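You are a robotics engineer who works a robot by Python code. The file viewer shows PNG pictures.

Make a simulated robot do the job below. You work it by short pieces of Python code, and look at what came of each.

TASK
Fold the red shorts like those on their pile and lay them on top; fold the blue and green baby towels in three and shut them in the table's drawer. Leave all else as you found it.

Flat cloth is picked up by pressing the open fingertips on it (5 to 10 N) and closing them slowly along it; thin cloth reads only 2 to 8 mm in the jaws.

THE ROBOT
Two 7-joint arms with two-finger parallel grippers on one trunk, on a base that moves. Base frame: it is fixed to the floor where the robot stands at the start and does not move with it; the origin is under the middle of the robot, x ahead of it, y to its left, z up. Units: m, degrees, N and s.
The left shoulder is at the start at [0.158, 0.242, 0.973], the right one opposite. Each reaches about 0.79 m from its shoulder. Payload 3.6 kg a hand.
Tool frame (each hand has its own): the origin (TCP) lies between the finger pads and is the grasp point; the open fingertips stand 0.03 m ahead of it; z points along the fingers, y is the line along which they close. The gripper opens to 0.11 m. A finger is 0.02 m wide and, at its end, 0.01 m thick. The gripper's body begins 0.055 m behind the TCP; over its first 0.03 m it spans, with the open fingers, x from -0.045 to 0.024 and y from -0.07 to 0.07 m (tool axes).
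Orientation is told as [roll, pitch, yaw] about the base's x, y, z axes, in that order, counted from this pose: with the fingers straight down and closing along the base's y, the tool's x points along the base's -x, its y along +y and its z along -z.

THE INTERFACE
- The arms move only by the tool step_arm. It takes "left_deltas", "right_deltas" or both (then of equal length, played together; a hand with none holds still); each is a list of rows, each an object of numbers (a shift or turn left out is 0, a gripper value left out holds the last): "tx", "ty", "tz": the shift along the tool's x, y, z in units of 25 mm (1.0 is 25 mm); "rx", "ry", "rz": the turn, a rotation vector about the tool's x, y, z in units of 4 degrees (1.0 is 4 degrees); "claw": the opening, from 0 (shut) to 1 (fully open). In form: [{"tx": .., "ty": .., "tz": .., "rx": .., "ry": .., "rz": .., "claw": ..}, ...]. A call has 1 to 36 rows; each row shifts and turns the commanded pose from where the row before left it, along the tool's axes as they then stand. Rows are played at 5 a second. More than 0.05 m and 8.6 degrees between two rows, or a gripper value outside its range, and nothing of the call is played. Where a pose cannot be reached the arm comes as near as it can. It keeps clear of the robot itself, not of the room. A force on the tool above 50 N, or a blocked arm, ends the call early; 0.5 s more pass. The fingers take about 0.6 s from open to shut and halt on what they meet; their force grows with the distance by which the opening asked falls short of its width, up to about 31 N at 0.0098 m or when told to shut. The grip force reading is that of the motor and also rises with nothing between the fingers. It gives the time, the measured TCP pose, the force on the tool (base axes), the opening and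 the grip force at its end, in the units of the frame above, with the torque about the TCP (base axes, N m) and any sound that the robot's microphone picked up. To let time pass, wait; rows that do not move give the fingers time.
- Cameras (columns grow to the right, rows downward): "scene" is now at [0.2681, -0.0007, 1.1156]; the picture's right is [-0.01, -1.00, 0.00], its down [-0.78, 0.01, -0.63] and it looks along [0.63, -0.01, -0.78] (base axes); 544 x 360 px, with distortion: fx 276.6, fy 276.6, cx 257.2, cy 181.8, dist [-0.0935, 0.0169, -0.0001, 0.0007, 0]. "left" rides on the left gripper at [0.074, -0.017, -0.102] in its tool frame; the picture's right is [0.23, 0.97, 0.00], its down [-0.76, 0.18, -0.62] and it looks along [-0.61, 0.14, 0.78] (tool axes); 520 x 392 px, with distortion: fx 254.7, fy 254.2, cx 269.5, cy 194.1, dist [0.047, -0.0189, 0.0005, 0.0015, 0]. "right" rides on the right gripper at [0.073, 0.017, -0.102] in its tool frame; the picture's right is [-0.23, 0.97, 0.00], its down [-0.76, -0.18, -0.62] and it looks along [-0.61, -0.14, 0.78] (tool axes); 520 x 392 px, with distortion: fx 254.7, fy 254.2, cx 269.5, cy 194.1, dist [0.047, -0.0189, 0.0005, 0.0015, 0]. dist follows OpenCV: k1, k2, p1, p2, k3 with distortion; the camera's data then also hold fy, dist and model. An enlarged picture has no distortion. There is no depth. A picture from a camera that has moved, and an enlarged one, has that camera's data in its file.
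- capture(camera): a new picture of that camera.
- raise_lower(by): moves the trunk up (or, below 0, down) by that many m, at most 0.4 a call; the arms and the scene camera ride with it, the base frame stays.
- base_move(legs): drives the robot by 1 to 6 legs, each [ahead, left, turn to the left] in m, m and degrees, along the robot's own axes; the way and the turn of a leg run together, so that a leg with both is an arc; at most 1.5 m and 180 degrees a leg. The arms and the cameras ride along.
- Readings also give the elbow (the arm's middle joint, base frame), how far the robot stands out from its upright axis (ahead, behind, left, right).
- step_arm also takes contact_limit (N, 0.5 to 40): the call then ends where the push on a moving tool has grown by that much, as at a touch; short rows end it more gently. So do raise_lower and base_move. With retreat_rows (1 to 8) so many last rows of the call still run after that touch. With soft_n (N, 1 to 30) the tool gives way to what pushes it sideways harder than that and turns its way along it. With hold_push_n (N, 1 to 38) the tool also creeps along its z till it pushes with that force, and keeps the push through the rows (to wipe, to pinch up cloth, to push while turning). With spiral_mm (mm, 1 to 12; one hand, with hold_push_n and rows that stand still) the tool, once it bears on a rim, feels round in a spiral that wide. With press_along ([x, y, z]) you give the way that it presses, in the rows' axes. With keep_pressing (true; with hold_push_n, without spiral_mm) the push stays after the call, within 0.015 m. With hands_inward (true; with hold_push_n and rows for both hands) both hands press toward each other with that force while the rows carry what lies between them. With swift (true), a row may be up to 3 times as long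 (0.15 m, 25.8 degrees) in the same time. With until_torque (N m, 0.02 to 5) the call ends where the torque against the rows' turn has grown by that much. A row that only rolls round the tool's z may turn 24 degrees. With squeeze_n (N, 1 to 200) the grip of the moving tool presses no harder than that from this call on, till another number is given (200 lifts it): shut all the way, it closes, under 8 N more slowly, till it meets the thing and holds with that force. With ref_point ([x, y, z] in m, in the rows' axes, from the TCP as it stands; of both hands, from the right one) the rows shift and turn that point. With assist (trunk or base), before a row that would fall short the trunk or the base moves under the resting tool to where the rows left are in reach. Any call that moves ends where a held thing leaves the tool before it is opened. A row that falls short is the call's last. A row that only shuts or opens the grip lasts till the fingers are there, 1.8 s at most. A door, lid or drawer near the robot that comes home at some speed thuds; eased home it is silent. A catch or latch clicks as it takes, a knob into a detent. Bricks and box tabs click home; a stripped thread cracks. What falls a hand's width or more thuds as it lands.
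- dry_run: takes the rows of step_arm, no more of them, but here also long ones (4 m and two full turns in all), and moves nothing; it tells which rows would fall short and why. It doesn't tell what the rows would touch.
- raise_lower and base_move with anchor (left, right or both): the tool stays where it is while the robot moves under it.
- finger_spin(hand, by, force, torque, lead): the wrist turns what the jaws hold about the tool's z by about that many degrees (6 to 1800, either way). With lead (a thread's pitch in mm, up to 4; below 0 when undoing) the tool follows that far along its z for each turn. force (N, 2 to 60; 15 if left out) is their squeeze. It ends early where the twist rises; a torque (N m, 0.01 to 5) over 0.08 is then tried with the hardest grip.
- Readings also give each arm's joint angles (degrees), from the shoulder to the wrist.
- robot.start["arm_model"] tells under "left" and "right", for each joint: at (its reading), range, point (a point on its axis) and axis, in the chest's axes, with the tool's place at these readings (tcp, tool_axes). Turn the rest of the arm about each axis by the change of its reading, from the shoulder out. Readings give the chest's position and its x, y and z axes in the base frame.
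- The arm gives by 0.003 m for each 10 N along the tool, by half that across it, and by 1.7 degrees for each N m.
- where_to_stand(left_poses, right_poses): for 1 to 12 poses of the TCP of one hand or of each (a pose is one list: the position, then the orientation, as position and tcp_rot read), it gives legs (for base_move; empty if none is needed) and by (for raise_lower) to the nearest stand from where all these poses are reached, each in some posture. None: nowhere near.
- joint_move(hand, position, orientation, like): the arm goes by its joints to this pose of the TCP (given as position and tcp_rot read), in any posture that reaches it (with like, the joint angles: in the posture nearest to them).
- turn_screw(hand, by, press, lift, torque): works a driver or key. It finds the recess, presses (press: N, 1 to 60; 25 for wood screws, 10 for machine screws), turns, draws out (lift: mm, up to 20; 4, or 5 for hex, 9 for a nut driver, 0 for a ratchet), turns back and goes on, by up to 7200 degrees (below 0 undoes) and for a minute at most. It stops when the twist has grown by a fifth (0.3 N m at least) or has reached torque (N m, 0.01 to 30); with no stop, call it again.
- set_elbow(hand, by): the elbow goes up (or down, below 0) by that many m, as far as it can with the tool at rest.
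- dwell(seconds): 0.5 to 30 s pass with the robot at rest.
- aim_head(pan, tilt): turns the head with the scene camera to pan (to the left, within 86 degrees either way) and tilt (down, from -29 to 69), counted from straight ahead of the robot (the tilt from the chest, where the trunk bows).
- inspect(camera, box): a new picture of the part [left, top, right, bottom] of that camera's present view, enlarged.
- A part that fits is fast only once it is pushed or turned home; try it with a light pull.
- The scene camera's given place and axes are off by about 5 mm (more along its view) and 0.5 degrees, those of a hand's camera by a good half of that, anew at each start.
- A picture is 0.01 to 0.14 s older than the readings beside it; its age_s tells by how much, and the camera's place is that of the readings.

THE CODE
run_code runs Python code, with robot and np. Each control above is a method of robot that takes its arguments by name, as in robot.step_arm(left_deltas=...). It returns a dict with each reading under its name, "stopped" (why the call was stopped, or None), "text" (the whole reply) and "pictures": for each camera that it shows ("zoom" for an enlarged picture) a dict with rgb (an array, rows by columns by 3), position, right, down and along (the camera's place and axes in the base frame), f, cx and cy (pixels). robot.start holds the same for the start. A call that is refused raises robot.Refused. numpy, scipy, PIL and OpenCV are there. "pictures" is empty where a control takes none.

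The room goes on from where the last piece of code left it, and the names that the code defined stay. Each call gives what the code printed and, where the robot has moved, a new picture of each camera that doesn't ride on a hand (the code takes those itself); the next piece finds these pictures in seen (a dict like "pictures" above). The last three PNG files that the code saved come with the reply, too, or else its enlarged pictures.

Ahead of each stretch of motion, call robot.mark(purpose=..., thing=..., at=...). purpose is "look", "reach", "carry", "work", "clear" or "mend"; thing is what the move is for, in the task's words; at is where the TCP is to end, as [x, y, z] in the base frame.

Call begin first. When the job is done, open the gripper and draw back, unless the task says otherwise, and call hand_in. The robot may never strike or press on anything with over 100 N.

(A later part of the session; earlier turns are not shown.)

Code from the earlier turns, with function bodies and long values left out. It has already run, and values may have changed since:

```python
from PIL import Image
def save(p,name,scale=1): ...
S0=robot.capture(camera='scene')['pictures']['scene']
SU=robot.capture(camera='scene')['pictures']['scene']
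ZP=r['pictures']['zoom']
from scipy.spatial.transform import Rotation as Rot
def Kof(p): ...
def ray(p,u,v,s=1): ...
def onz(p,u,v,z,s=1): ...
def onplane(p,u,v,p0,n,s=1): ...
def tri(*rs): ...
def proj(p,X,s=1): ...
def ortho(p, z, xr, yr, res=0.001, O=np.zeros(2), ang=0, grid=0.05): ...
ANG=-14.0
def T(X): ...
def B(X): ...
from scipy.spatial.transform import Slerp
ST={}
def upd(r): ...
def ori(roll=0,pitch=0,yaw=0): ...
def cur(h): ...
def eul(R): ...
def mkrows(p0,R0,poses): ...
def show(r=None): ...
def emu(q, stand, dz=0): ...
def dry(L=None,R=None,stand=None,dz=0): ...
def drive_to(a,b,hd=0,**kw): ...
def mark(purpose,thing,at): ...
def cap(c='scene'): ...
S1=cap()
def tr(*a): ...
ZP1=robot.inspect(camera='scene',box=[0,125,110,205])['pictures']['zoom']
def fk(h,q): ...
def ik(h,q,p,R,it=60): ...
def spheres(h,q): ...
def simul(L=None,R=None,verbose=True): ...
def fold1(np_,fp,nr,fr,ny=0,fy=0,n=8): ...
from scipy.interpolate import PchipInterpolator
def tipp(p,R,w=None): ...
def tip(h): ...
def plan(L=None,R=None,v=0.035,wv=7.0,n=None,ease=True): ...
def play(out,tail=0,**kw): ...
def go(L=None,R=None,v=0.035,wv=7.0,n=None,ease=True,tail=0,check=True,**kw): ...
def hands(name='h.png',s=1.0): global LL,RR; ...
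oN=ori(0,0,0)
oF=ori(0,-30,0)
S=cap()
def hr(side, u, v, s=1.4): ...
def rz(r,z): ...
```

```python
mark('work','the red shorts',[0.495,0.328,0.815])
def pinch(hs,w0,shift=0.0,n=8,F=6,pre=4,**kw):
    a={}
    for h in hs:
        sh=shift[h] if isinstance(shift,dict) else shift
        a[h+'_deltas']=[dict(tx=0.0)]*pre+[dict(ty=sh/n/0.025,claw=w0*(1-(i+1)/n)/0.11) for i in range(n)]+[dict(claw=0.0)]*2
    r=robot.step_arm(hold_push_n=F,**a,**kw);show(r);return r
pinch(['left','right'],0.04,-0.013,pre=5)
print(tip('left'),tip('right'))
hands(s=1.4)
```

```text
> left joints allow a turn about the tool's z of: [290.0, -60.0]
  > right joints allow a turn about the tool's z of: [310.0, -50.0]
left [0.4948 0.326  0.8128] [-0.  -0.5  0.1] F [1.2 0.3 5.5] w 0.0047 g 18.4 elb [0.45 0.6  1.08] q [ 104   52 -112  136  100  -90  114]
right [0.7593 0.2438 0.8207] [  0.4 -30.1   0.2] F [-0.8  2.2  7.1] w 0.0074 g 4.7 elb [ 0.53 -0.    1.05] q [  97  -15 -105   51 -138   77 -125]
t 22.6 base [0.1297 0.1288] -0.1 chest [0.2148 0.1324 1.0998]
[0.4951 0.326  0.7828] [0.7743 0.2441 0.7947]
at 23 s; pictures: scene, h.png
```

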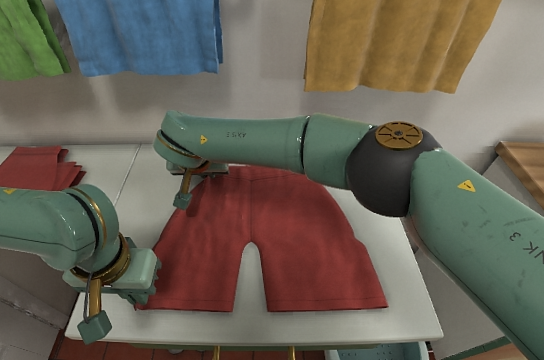

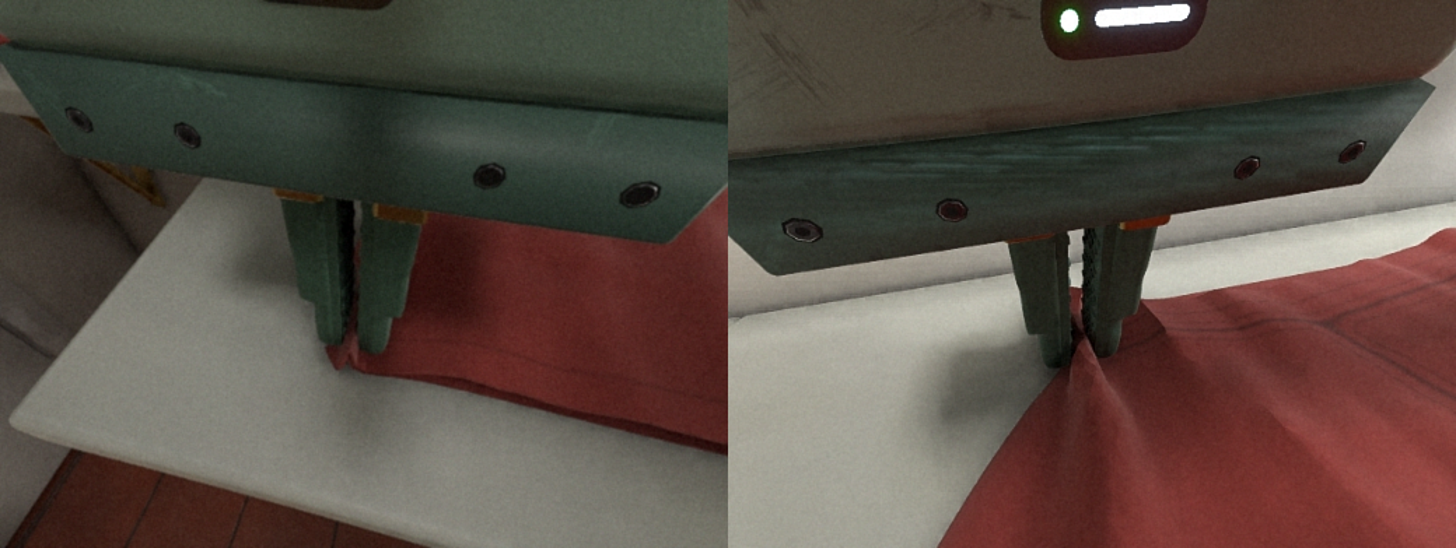

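```python
bc=0.139
N=[];F=[]
for u,hh in [(0.06,0.25),(0.22,0.68),(0.5,1.0),(0.76,0.70),(0.90,0.36)]:
    N.append(tipp([0.495,0.326+(-0.045-0.326)*u,0.783+0.15*hh],oN,0))
    F.append(tipp([0.774,0.244+(0.040-0.244)*u,0.795+0.085*hh],ori(25*u,-30,0),0))
mark('work','the red shorts',N[-1][0])
simul(N,F)
go(N,F,v=0.025)
hands(s=1.4);S=cap();save(S,'s.png',2)
```

```text
0 [np.float64(0.0), np.float64(0.0)] gap 0.067 (24, 27) amax 0.54 0.79 [ 109   47 -109  137  109  -92  117] [ 100  -11 -104   58 -138   79 -125]
1 [np.float64(0.0), np.float64(0.0)] gap 0.076 (24, 27) amax 0.55 0.79 [ 119   35 -103  133  124  -94  125] [ 104    0 -101   72 -137   78 -124]
2 [np.float64(0.0), np.float64(0.0)] gap 0.064 (24, 13) amax 0.58 0.79 [125  15 -98 119 135 -94 129] [ 105   15  -97   86 -134   73 -126]
3 [np.float64(0.0), np.float64(0.0)] gap 0.055 (24, 13) amax 0.59 0.79 [ 119   -4 -100  103  129  -91  131] [  99   28  -95   92 -132   63 -129]
4 [np.float64(0.0), np.float64(0.0)] gap 0.053 (24, 12) amax 0.58 0.79 [ 111  -14 -103   90  124  -89  129] [  94   33  -94   93 -130   56 -133]
  > left joints allow a turn about the tool's z of: [330.0, -60.0]
  > right joints allow a turn about the tool's z of: [340.0, -80.0]
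left [ 0.4955 -0.0078  0.8661] [-0.2  0.5  0.2] F [ 0.7  0.3 -0.2] w 0.0042 g 30.6 elb [0.53 0.27 1.13] q [ 112  -14 -104   90  125  -87  128]
right [0.7602 0.0474 0.8475] [ 22.1 -29.7   0. ] F [-0.2 -0.3  0. ] w 0.0048 g 18.3 elb [ 0.51 -0.26  1.05] q [  94   33  -94   93 -130   56 -133]
t 28.0 base [0.1296 0.1288] -0.1 chest [0.2154 0.132  1.1003]
at 28 s; pictures: scene, h.png, s.png
```

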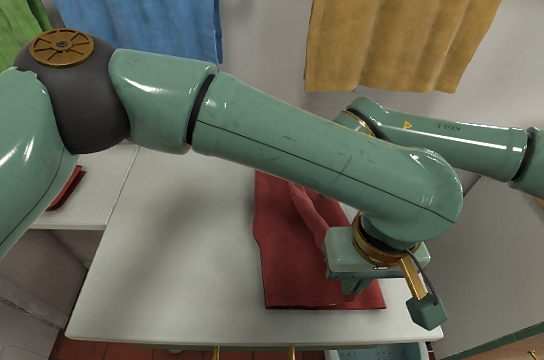

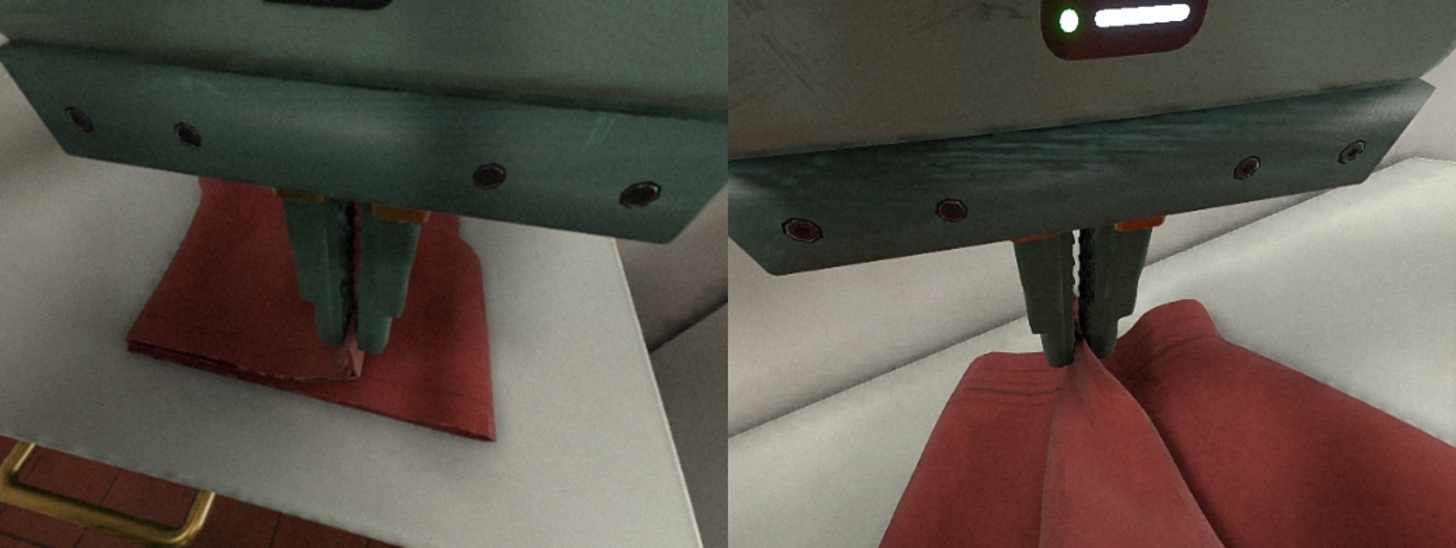

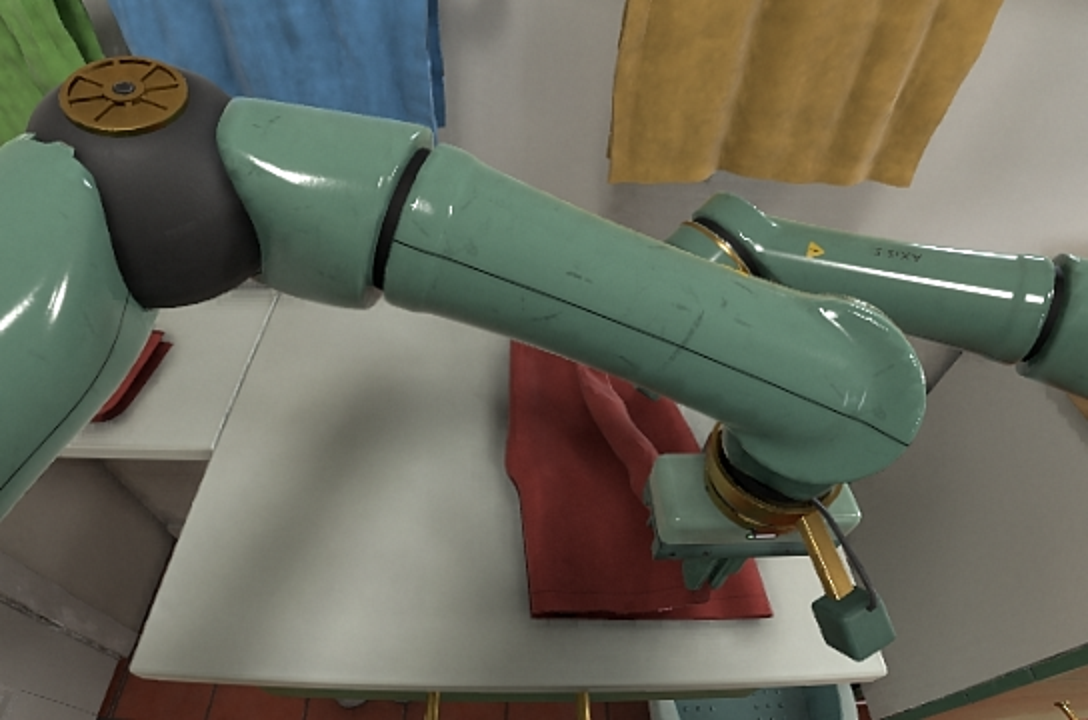

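```python
print(rz(hr('l',494,441),0.785),rz(hr('l',127,348),0.786),rz(hr('r',1200,302),0.80),rz(hr('r',978,354),0.795))
N=[tipp([0.495,-0.033,0.812],oN,0),tipp([0.495,-0.048,0.794],oN,0)]
F=[tipp([0.774,0.037,0.813],ori(16,-30,0),0),tipp([0.774,0.033,0.806],ori(10,-30,0),0)]
simul(N,F)
mark('work','the red shorts',N[-1][0])
go(N,F,v=0.015)
hands(s=1.4)
```

```text
[ 0.4824 -0.0823  0.785 ] [0.4854 0.1161 0.786 ] [0.7942 0.0055 0.8   ] [0.8431 0.1443 0.795 ]
0 [np.float64(0.0), np.float64(0.0)] gap 0.042 (17, 12) amax 0.57 0.79 [ 109  -19 -106   83  123  -86  126] [  96   33  -97   93 -135   60 -130]
1 [np.float64(0.0), np.float64(0.0)] gap 0.026 (16, 12) amax 0.57 0.79 [ 106  -23 -108   78  121  -86  124] [  98   30 -100   93 -140   66 -126]
  > left joints allow a turn about the tool's z of: [310.0, -50.0]
  > right joints allow a turn about the tool's z of: [320.0, -80.0]
left [ 0.4946 -0.047   0.8247] [ 0.3  0.1 -0.3] F [1.6 1.6 2.6] w 0.0043 g 30.7 elb [0.51 0.23 1.1 ] q [ 106  -22 -107   78  121  -87  125]
right [0.7595 0.0277 0.8318] [ 10.1 -30.2   0. ] F [-1.3 -0.6  0.8] w 0.0046 g 31.3 elb [ 0.51 -0.24  1.06] q [  98   31 -100   93 -140   66 -126]
t 29.4 base [0.1297 0.1288] -0.1 chest [0.2151 0.1319 1.1006]
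at 30 s; pictures: scene, h.png
```

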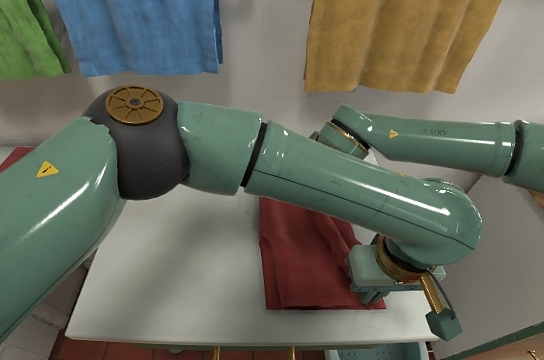

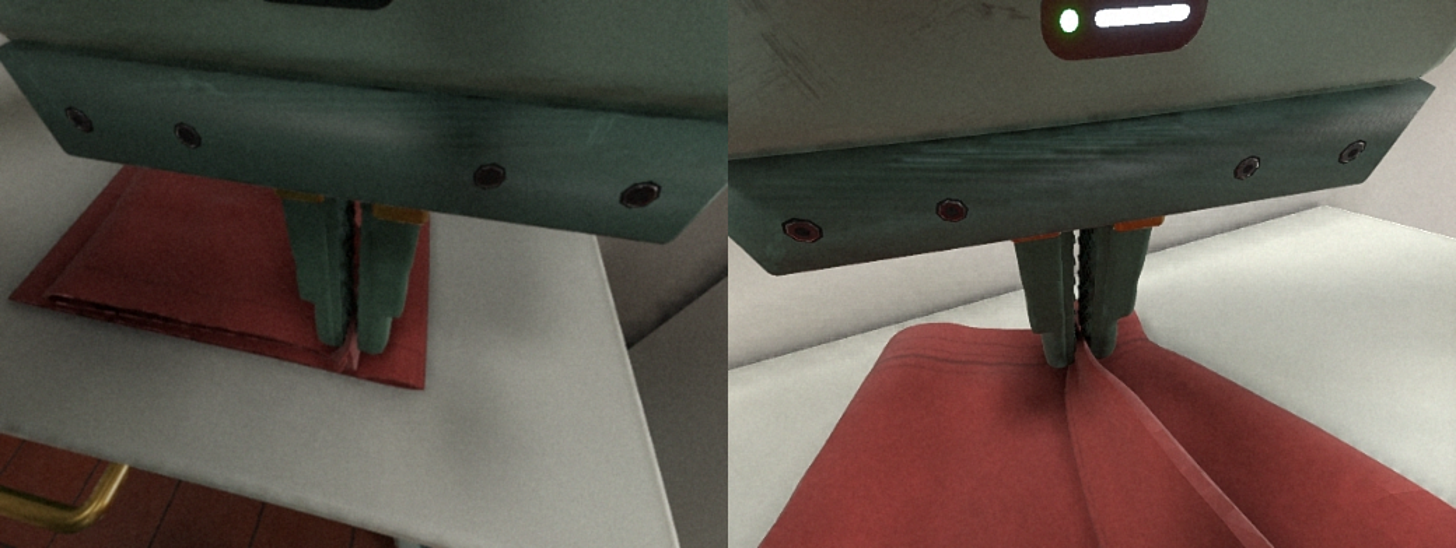

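```python
mark('clear','the red shorts',[0.495,-0.05,0.832])
N=[tipp([0.495,-0.049,0.799],oN,0.02),tipp([0.495,-0.05,0.802],oN,0.04)]
F=[tipp([0.774,0.029,0.810],ori(10,-30,0),0.02),tipp([0.774,0.026,0.813],ori(10,-30,0),0.04)]
go(N,F,n=4,tail=2)
hands(s=1.4)
```

```text
> left joints allow a turn about the tool's z of: [310.0, -50.0]
  > right joints allow a turn about the tool's z of: [320.0, -80.0]
left [ 0.4949 -0.0514  0.8305] [ 0.  -0.1  0.1] F [ 0.1 -0.2  0. ] w 0.0403 g 0.1 elb [0.51 0.23 1.1 ] q [ 106  -23 -107   78  122  -87  125]
right [0.759  0.0209 0.8382] [ 10.2 -30.    0. ] F [ 0.2 -0.4  0.2] w 0.0406 g 0.1 elb [ 0.51 -0.25  1.06] q [  98   32 -100   94 -139   66 -127]
t 31.4 base [0.1296 0.1288] -0.1 chest [0.2153 0.1318 1.1005]
at 31 s; pictures: scene, h.png
```

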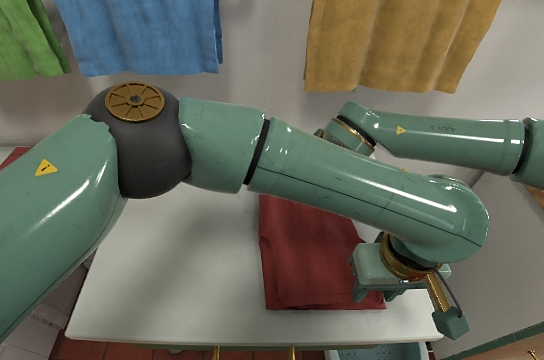

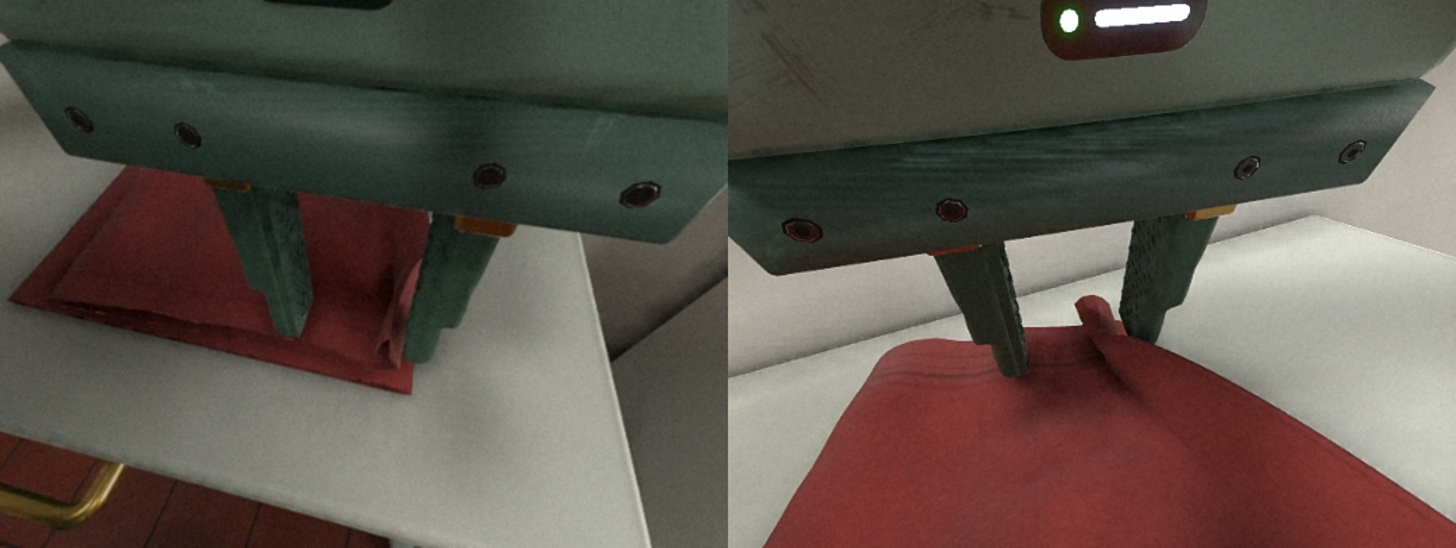

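```python
mark('clear','the red shorts',[0.56,0.27,0.93])
N=[tipp([0.495,-0.049,0.815],oN,0.075),tipp([0.50,-0.02,0.87],oN,0.075),tipp([0.56,0.27,0.90],ori(0,0,0),0.06)]
F=[tipp([0.772,0.018,0.826],ori(10,-30,0),0.075),tipp([0.75,-0.01,0.875],ori(8,-25,0),0.075),tipp([0.64,-0.14,0.90],ori(0,0,0),0.06)]
simul(N,F)
go(N,F)
S2=cap();save(S2,'s.png',2)
ZT0=0.783
ortho(S2,ZT0+0.008,(0.38,0.88),(-0.2,0.3),res=0.0006,ang=ANG).save('o1.png')
```

```text
0 [np.float64(0.0), np.float64(0.0)] gap 0.030 (15, 12) amax 0.57 0.79 [ 108  -22 -105   79  123  -88  125] [ 100   33 -100   96 -138   67 -128]
1 [np.float64(0.0), np.float64(0.0)] gap 0.042 (25, 27) amax 0.58 0.76 [ 115  -15 -101   87  129  -92  128] [ 108   38 -100  100 -129   76 -135]
2 [np.float64(0.0), np.float64(0.0)] gap 0.256 (24, 26) amax 0.61 0.69 [ 120   39 -103  122  128  -97  110] [ 121   53 -108  106 -112  100 -160]
  > left joints allow a turn about the tool's z of: [320.0, -90.0]
  > right joints allow a turn about the tool's z of: [360.0, -10.0]
left [0.56   0.2705 0.9299] [-0.3  0.  -0.1] F [ 0.2  0.  -0.4] w 0.0603 g 0.0 elb [0.49 0.55 1.16] q [ 119   39 -103  122  128  -98  111]
right [ 0.639  -0.1384  0.9306] [-0.3  0.1 -0.4] F [ 0.2 -0.1  0.2] w 0.0612 g 0.0 elb [ 0.44 -0.34  1.15] q [ 121   53 -107  106 -113  101 -160]
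t 34.6 base [0.1296 0.1288] -0.1 chest [0.2151 0.1322 1.1001]
at 35 s; pictures: scene, s.png, o1.png
```

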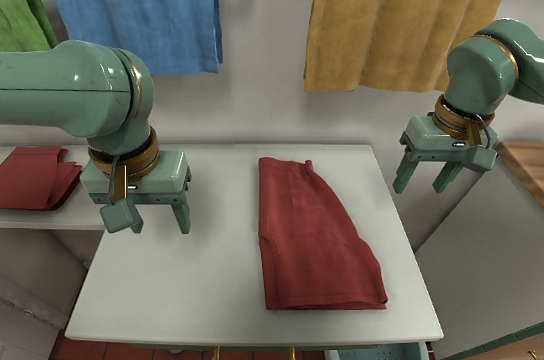

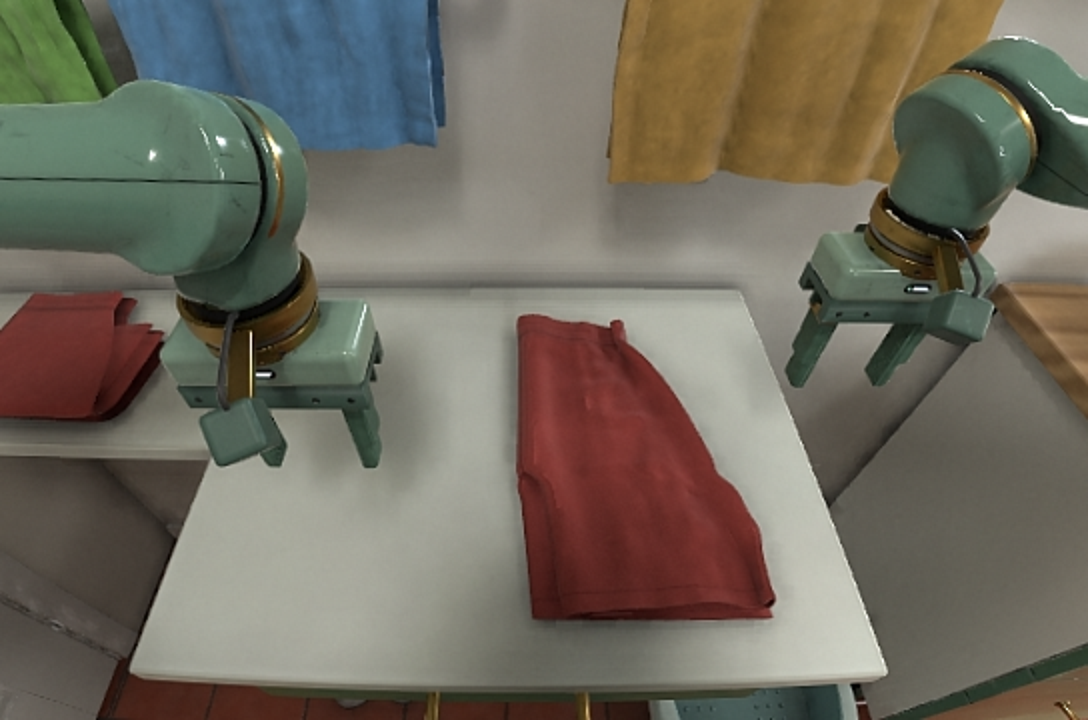

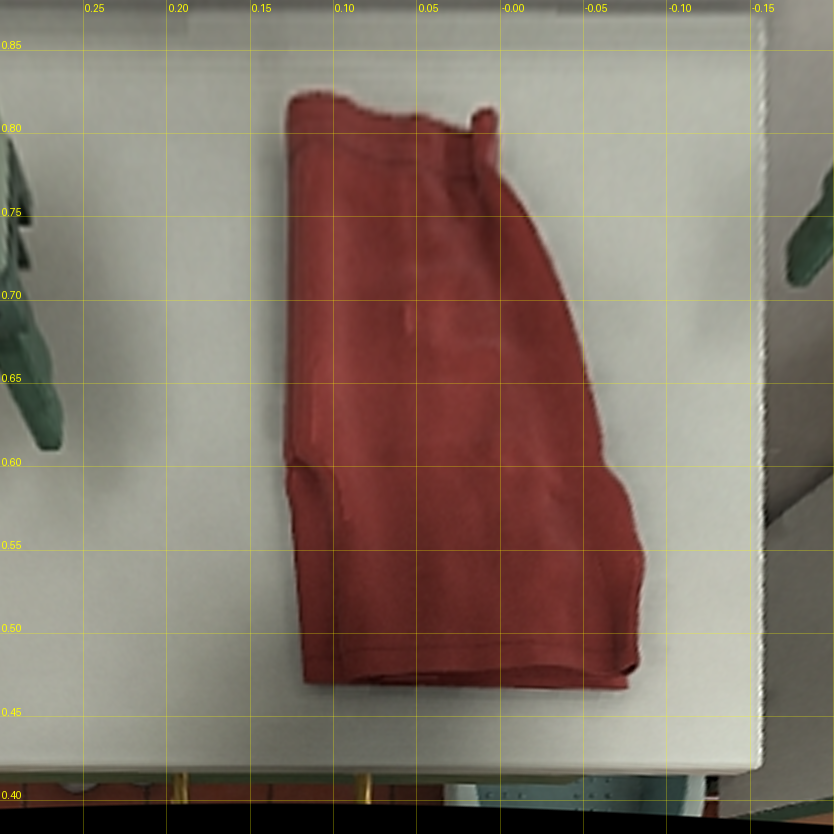

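```python
z=robot.inspect(camera='scene',box=[245,150,365,230])['pictures']['zoom'];save(z,'z1.png',2)
z=robot.inspect(camera='scene',box=[255,230,395,322])['pictures']['zoom'];save(z,'z2.png',2)
hands(s=1.4)
```

```text
at 35 s; pictures: z1.png, z2.png, h.png
```

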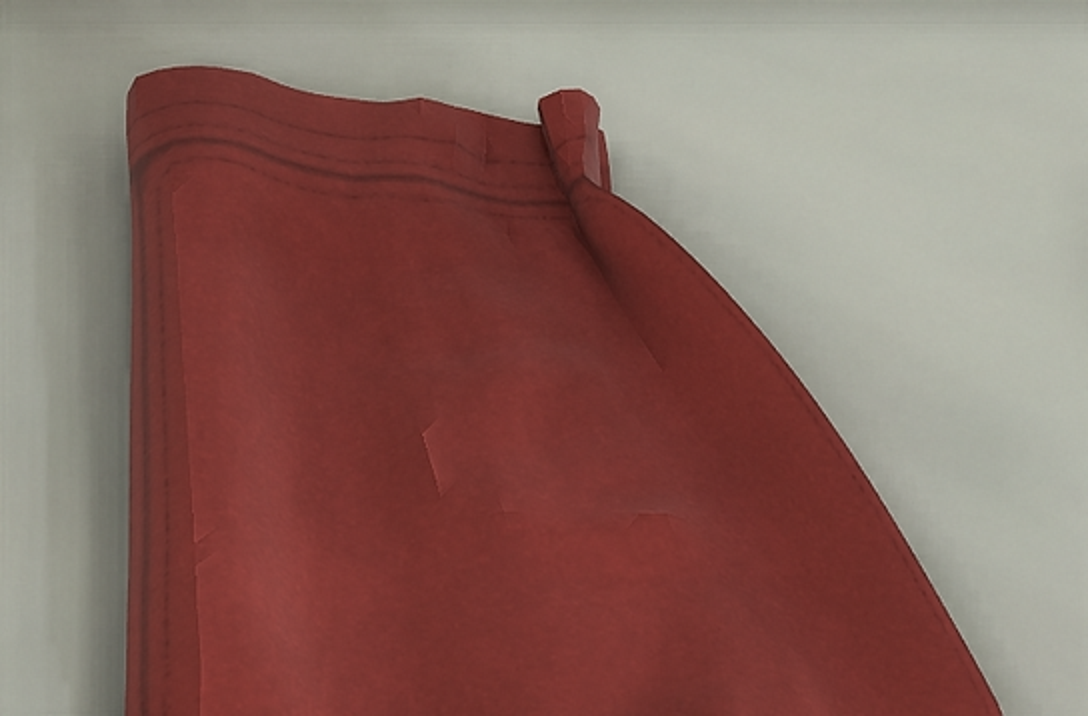

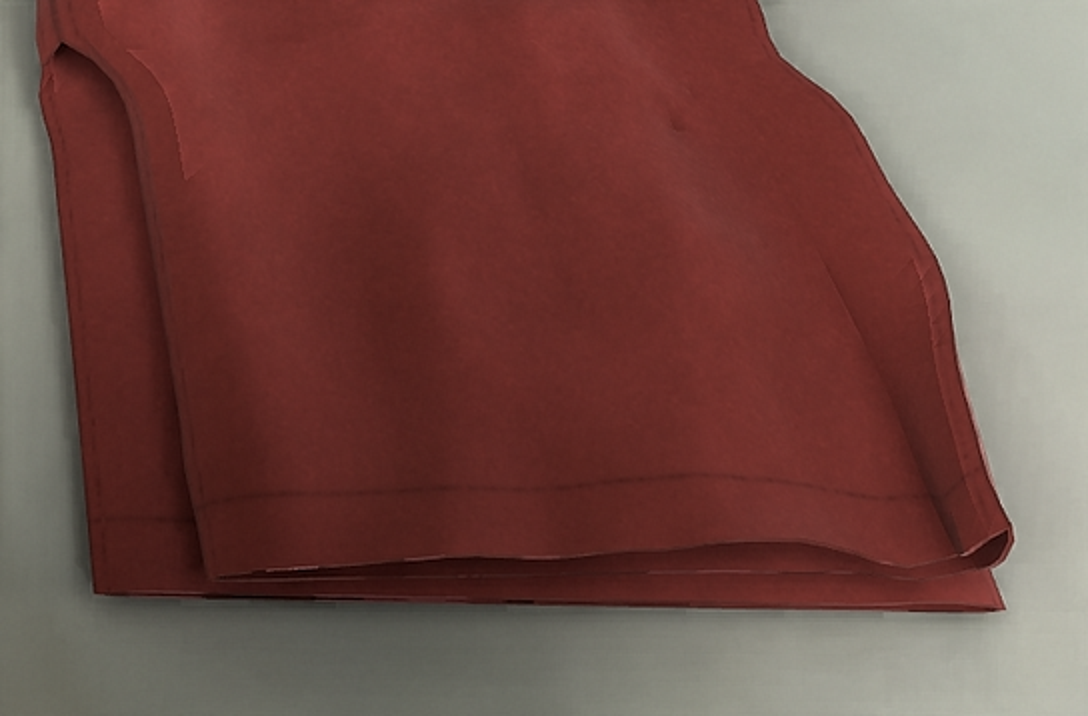

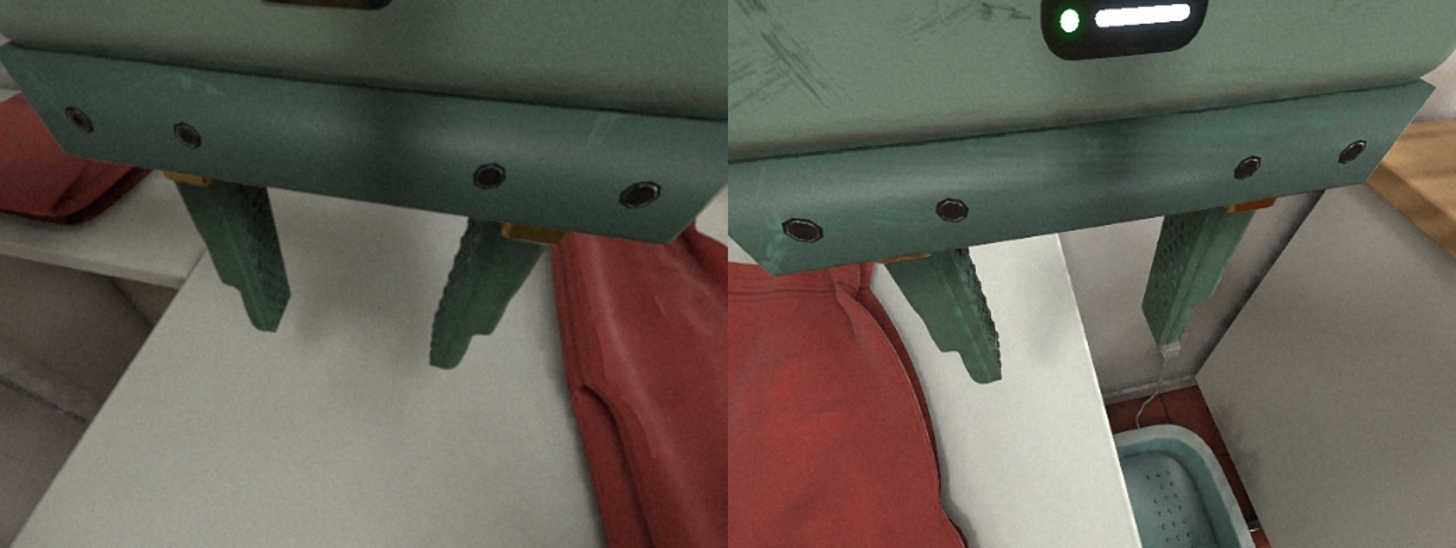

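```python
ZP2=robot.inspect(camera='scene',box=[0,138,110,218])['pictures']['zoom'];save(ZP2,'z1.png',2)
print('waist R top',tr(ray(ZP,900,163,2),ray(ZP1,678,134,2)))
print('hem2',tr(ray(ZP,937,288,2),ray(ZP1,820,256,2)))
print('hem3',tr(ray(ZP,958,330,2),ray(ZP1,871,288,2)))
print('hem4',tr(ray(ZP,962,378,2),ray(ZP1,906,335,2)))
print('crease R',tr(ray(ZP,566,541,2),ray(ZP1,551,603,2)))
print('waist L',tr(ray(ZP,645,108,2),ray(S2,34,294,2)))
for z in(0.81,0.82):print(z,[T(onz(ZP,u,v,z,2))[:2] for u,v in [(645,108),(900,163),(108,402),(567,543)]])
def oriY(lean,pitch,yaw=-90):
    # closing along a; lean>0: wrist to the right; pitch<0: fingers point forward
    return Rot.from_euler('y',pitch,degrees=True).as_matrix()@Rot.from_euler('x',lean,degrees=True).as_matrix()@ori(0,0,yaw)
aC=0.628
Lp=[tipp([aC,0.16,0.87],oriY(-10,0,-60)),tipp([aC,0.10,0.79],oriY(-15,0)),tipp([aC,0.10,1.0],oriY(-15,-30))]
Rp=[tipp([aC,-0.08,0.87],oriY(12,0,-60)),tipp([aC,-0.028,0.79],oriY(20,0)),tipp([aC,-0.028,1.0],oriY(20,-30))]
print(dry(Lp,Rp));simul(Lp,Rp)
for st in[(0.13,0.40,0),(0.16,0.45,0),(0.16,0.42,10)]:
    L2=[tipp([0.80,0.70,1.0],oriY(-15,-55)),tipp([0.74,0.70,0.9],oriY(-15,-55)),tipp([0.665,0.70,0.835],oriY(-15,-55))]
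    R2=[tipp([0.80,0.572,1.0],oriY(20,-55)),tipp([0.74,0.572,0.9],oriY(20,-55)),tipp([0.665,0.572,0.835],oriY(20,-55))]
    L3=Lp+[emu(q,st) for q in L2];R3=Rp+[emu(q,st) for q in R2]
    print(st,dry(L3,R3));simul(L3,R3)
```

```text
waist R top (array([0.8795, 0.6598, 0.7819]), [0.0008, 0.0008])
hem2 (array([0.8414, 0.6073, 0.7624]), [0.0015, 0.0015])
hem3 (array([0.8421, 0.5986, 0.7475]), [0.0018, 0.0018])
hem4 (array([0.8267, 0.5837, 0.7413]), [0.0016, 0.0016])
crease R (array([0.7051, 0.6276, 0.7535]), [0.0013, 0.0013])
waist L (array([0.905 , 0.8245, 0.7648]), [0.0, 0.0])
0.81 [array([0.8379, 0.7449]), array([0.8368, 0.6197]), array([0.6477, 0.74  ]), array([0.6476, 0.5556])]
0.82 [array([0.823 , 0.7273]), array([0.822 , 0.6054]), array([0.6378, 0.7225]), array([0.6378, 0.543 ])]
every row is in reach
0 [np.float64(0.0), np.float64(0.0)] gap 0.123 (24, 27) amax 0.71 0.71 [100  23 -87 100 120 -99  46] [ 107   54  -96  109 -110   91  -93]
1 [np.float64(0.0), np.float64(0.0)] gap 0.066 (23, 27) amax 0.71 0.71 [ 85  15 -83  92 104 -93  13] [  91   49  -92  106 -111   76  -57]
2 [np.float64(0.0), np.float64(0.0)] gap 0.066 (23, 27) amax 0.65 0.65 [ 111   18  -80  115  103 -105   36] [ 112   60  -81  131 -122   84  -45]
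(0.13, 0.4, 0) every row is in reach
0 [np.float64(0.0), np.float64(0.0)] gap 0.123 (24, 27) amax 0.71 0.71 [100  23 -87 100 120 -99  46] [ 107   54  -96  109 -110   91  -93]
1 [np.float64(0.0), np.float64(0.0)] gap 0.066 (23, 27) amax 0.71 0.71 [ 85  15 -83  92 104 -93  13] [  91   49  -92  106 -111   76  -57]
2 [np.float64(0.0), np.float64(0.0)] gap 0.066 (23, 27) amax 0.65 0.65 [ 111   18  -80  115  103 -105   36] [ 112   60  -81  131 -122   84  -45]
3 [np.float64(0.0), np.float64(0.0)] gap 0.066 (23, 27) amax 0.81 0.81 [ 86  64 -63 106  78 -59 -36] [ 107   -6  -90   72 -157   71  -28]
4 [np.float64(0.0), np.float64(0.0)] gap 0.066 (23, 27) amax 0.75 0.75 [ 70  73 -65 118  55 -46 -25] [ 110   -7 -112   85 -164   69    1]
5 [np.float64(0.0), np.float64(0.0)] gap 0.066 (23, 27) amax 0.68 0.68 [ 53  81 -66 129  26 -39  -5] [ 122  -22 -133   95 -164   68   37]
(0.16, 0.45, 0) right hand would fall short: row 6 (row 6: joint 2, 5 at its end (1 is at the shoulder); short by 0.038 m and 0.0 degrees; another posture of the arm reaches the last pose; with assist the robot looks for a place from which the rows are in reach)
0 [np.float64(0.0), np.float64(0.0)] gap 0.123 (24, 27) amax 0.71 0.71 [100  23 -87 100 120 -99  46] [ 107   54  -96  109 -110   91  -93]
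1 [np.float64(0.0), np.float64(0.0)] gap 0.066 (23, 27) amax 0.71 0.71 [ 85  15 -83  92 104 -93  13] [  91   49  -92  106 -111   76  -57]
2 [np.float64(0.0), np.float64(0.0)] gap 0.066 (23, 27) amax 0.65 0.65 [ 111   18  -80  115  103 -105   36] [ 112   60  -81  131 -122   84  -45]
3 [np.float64(0.0), np.float64(0.0)] gap 0.066 (23, 27) amax 0.78 0.78 [ 87  62 -65 116  72 -66 -21] [ 109    5  -92   90 -161   77  -24]
4 [np.float64(0.0), np.float64(0.001)] gap 0.066 (23, 27) amax 0.72 0.72 [ 71  70 -68 128  48 -56 -10] [ 123   -4 -123  101 -164   67   20]
5 [np.float64(0.0), np.float64(0.03)] gap 0.074 (26, 27) amax 0.65 0.66 [ 55  76 -71 137  22 -53   6] [ 133  -23 -140  110 -164   70   54]
(0.16, 0.42, 10) every row is in reach
0 [np.float64(0.0), np.float64(0.0)] gap 0.123 (24, 27) amax 0.71 0.71 [100  23 -87 100 120 -99  46] [ 107   54  -96  109 -110   91  -93]
1 [np.float64(0.0), np.float64(0.0)] gap 0.066 (23, 27) amax 0.71 0.71 [ 85  15 -83  92 104 -93  13] [  91   49  -92  106 -111   76  -57]
2 [np.float64(0.0), np.float64(0.0)] gap 0.066 (23, 27) amax 0.65 0.65 [ 111   18  -80  115  103 -105   36] [ 112   60  -81  131 -122   84  -45]
3 [np.float64(0.0), np.float64(0.0)] gap 0.066 (23, 27) amax 0.82 0.80 [ 88  47 -64 104  75 -65 -32] [ 111   14  -94   98 -164   84  -20]
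4 [np.float64(0.0), np.float64(0.001)] gap 0.066 (23, 27) amax 0.76 0.74 [ 72  56 -65 117  55 -56 -24] [ 127    1 -128  107 -164   72   26]
5 [np.float64(0.0), np.float64(0.006)] gap 0.068 (23, 27) amax 0.69 0.67 [ 56  64 -65 128  35 -51 -14] [ 135  -23 -143  114 -164   73   59]
at 35 s; pictures: scene, z1.png
```

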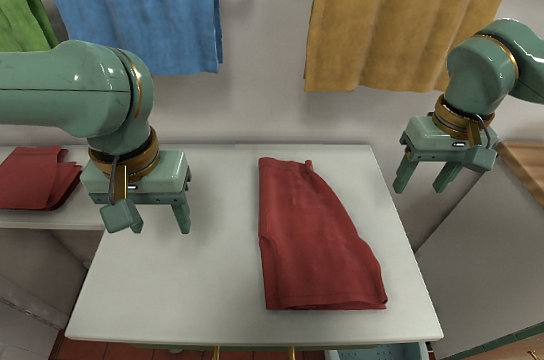

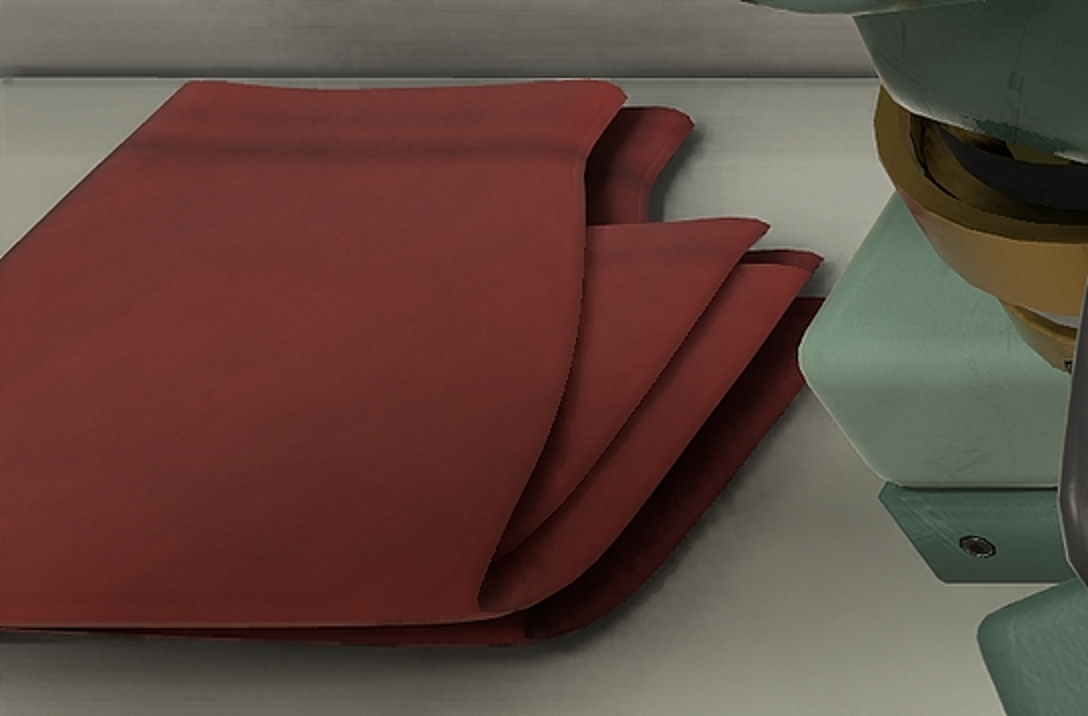

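```python
aC=0.620;oL=oriY(-13,0);oR=oriY(18,0)
mark('reach','the red shorts',[aC,0.092,0.82])
Lp=[tipp([0.61,0.14,0.87],oriY(-10,0,-65),0.055),tipp([aC,0.086,0.822],oL,0.055)]
Rp=[tipp([0.625,-0.07,0.87],oriY(14,0,-65),0.055),tipp([aC,-0.028,0.822],oR,0.055)]
go(Lp,Rp,wv=8)
r=go([tipp([aC,0.086,0.785],oL)],[tipp([aC,-0.028,0.788],oR)],v=0.005,ease=False,contact_limit=4)
print(tip('left'),tip('right'))
hands(s=1.4);S=cap();save(S,'s.png',2)
```

```text
> left joints allow a turn about the tool's z of: [200.0, -200.0]
  > right joints allow a turn about the tool's z of: [260.0, -120.0]
left [0.6208 0.0931 0.8501] [ -0.2 -12.7 -90.1] F [0.3 0.2 0.1] w 0.0543 g 0.1 elb [0.54 0.41 1.02] q [ 90  12 -84  92 109 -97  18]
right [ 0.6198 -0.0371  0.8514] [ -0.2  18.  -90. ] F [ 0.  -0.2 -0.3] w 0.0553 g 0.0 elb [ 0.45 -0.33  1.06] q [  95   50  -91  110 -112   82  -55]
t 38.0 base [0.1297 0.1288] -0.1 chest [0.2151 0.1322 1.1002]
STOPPED: stopped in row 8 (right hand): the force on the tool changed by as much as was asked; the commanded pose now lies on the row's line, as far along as the tool got
  > left joints allow a turn about the tool's z of: [190.0, -160.0]
  > right joints allow a turn about the tool's z of: [260.0, -120.0]
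  > stopped in row 8 (right hand): the force on the tool changed by as much as was asked; the commanded pose now lies on the row's line, as far along as the tool got
left [0.6195 0.0929 0.8191] [  0.3 -13.2 -90.1] F [ 0.1 -0.6  0.7] w 0.0542 g 0.1 elb [0.53 0.41 1.  ] q [ 86  12 -85  92 104 -94  16]
right [ 0.6201 -0.0374  0.8221] [  0.3  18.1 -89.7] F [-0.3 -0.1  1.8] w 0.0553 g 0.4 elb [ 0.45 -0.33  1.05] q [  92   50  -92  109 -114   78  -55]
t 40.2 base [0.1296 0.1288] -0.1 chest [0.2149 0.1322 1.1002]
[0.6197 0.0861 0.7899] [ 0.6202 -0.0281  0.7936]
at 40 s; pictures: scene, h.png, s.png
```

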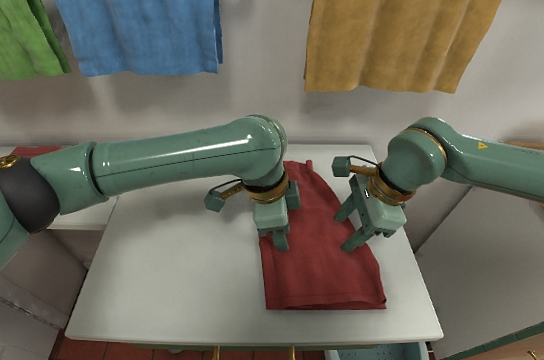

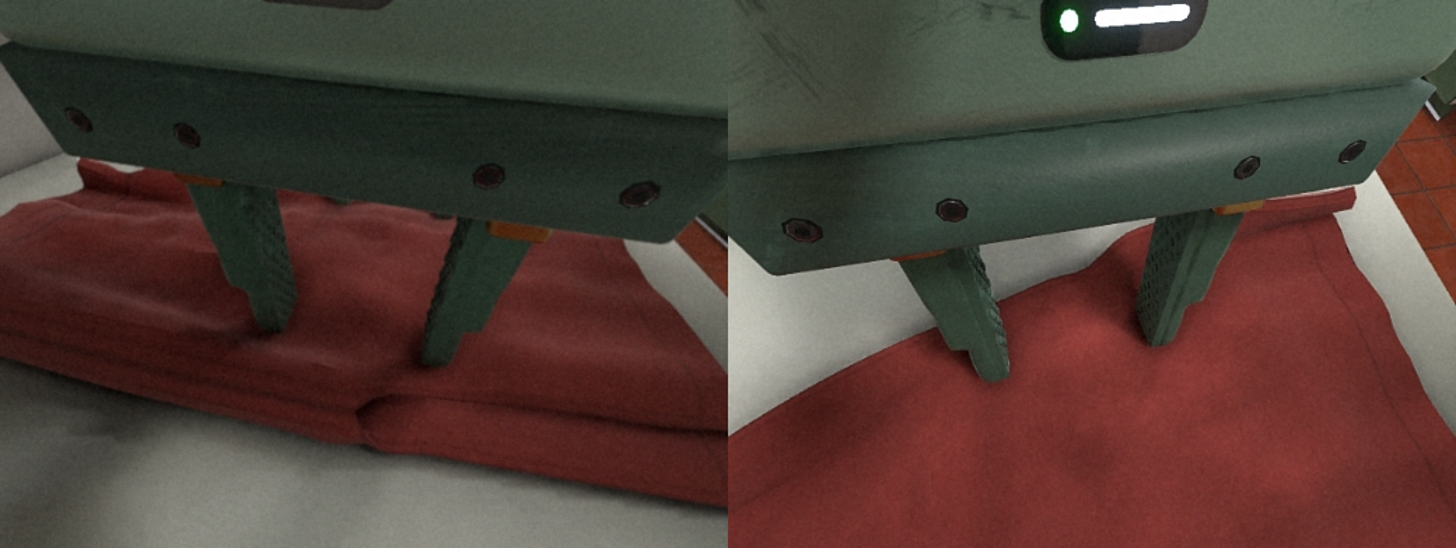

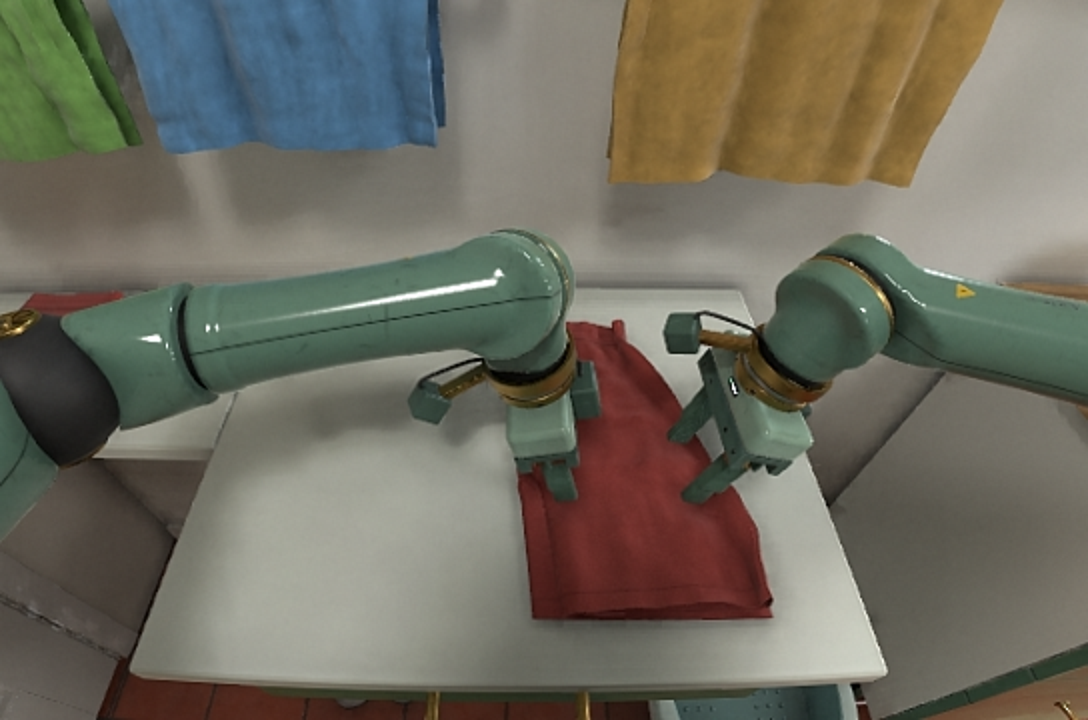

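```python
mark('work','the red shorts',[aC,0.092,0.818])
pinch(['left','right'],0.055,0,n=12,F=8,pre=5)
print(tip('left'),tip('right'))
hands(s=1.4)
z=robot.inspect(camera='scene',box=[235,190,405,320])['pictures']['zoom'];save(z,'z2.png',2)
```

```text
> left joints allow a turn about the tool's z of: [190.0, -160.0]
  > right joints allow a turn about the tool's z of: [260.0, -120.0]
left [0.6195 0.0909 0.8158] [  0.6 -13.3 -89.9] F [-0.4 -1.4  9.2] w 0.0074 g 23.4 elb [0.53 0.41 1.  ] q [ 86  12 -85  91 103 -94  16]
right [ 0.6201 -0.0363  0.8215] [  0.8  18.4 -89.5] F [1.4 0.3 8.9] w 0.0081 g 11.5 elb [ 0.45 -0.33  1.05] q [  91   50  -92  109 -114   78  -55]
t 49.5 base [0.1296 0.1288] -0.1 chest [0.2142 0.1321 1.1004]
[0.6198 0.084  0.7866] [ 0.6204 -0.0268  0.793 ]
at 49 s; pictures: scene, h.png, z2.png
```

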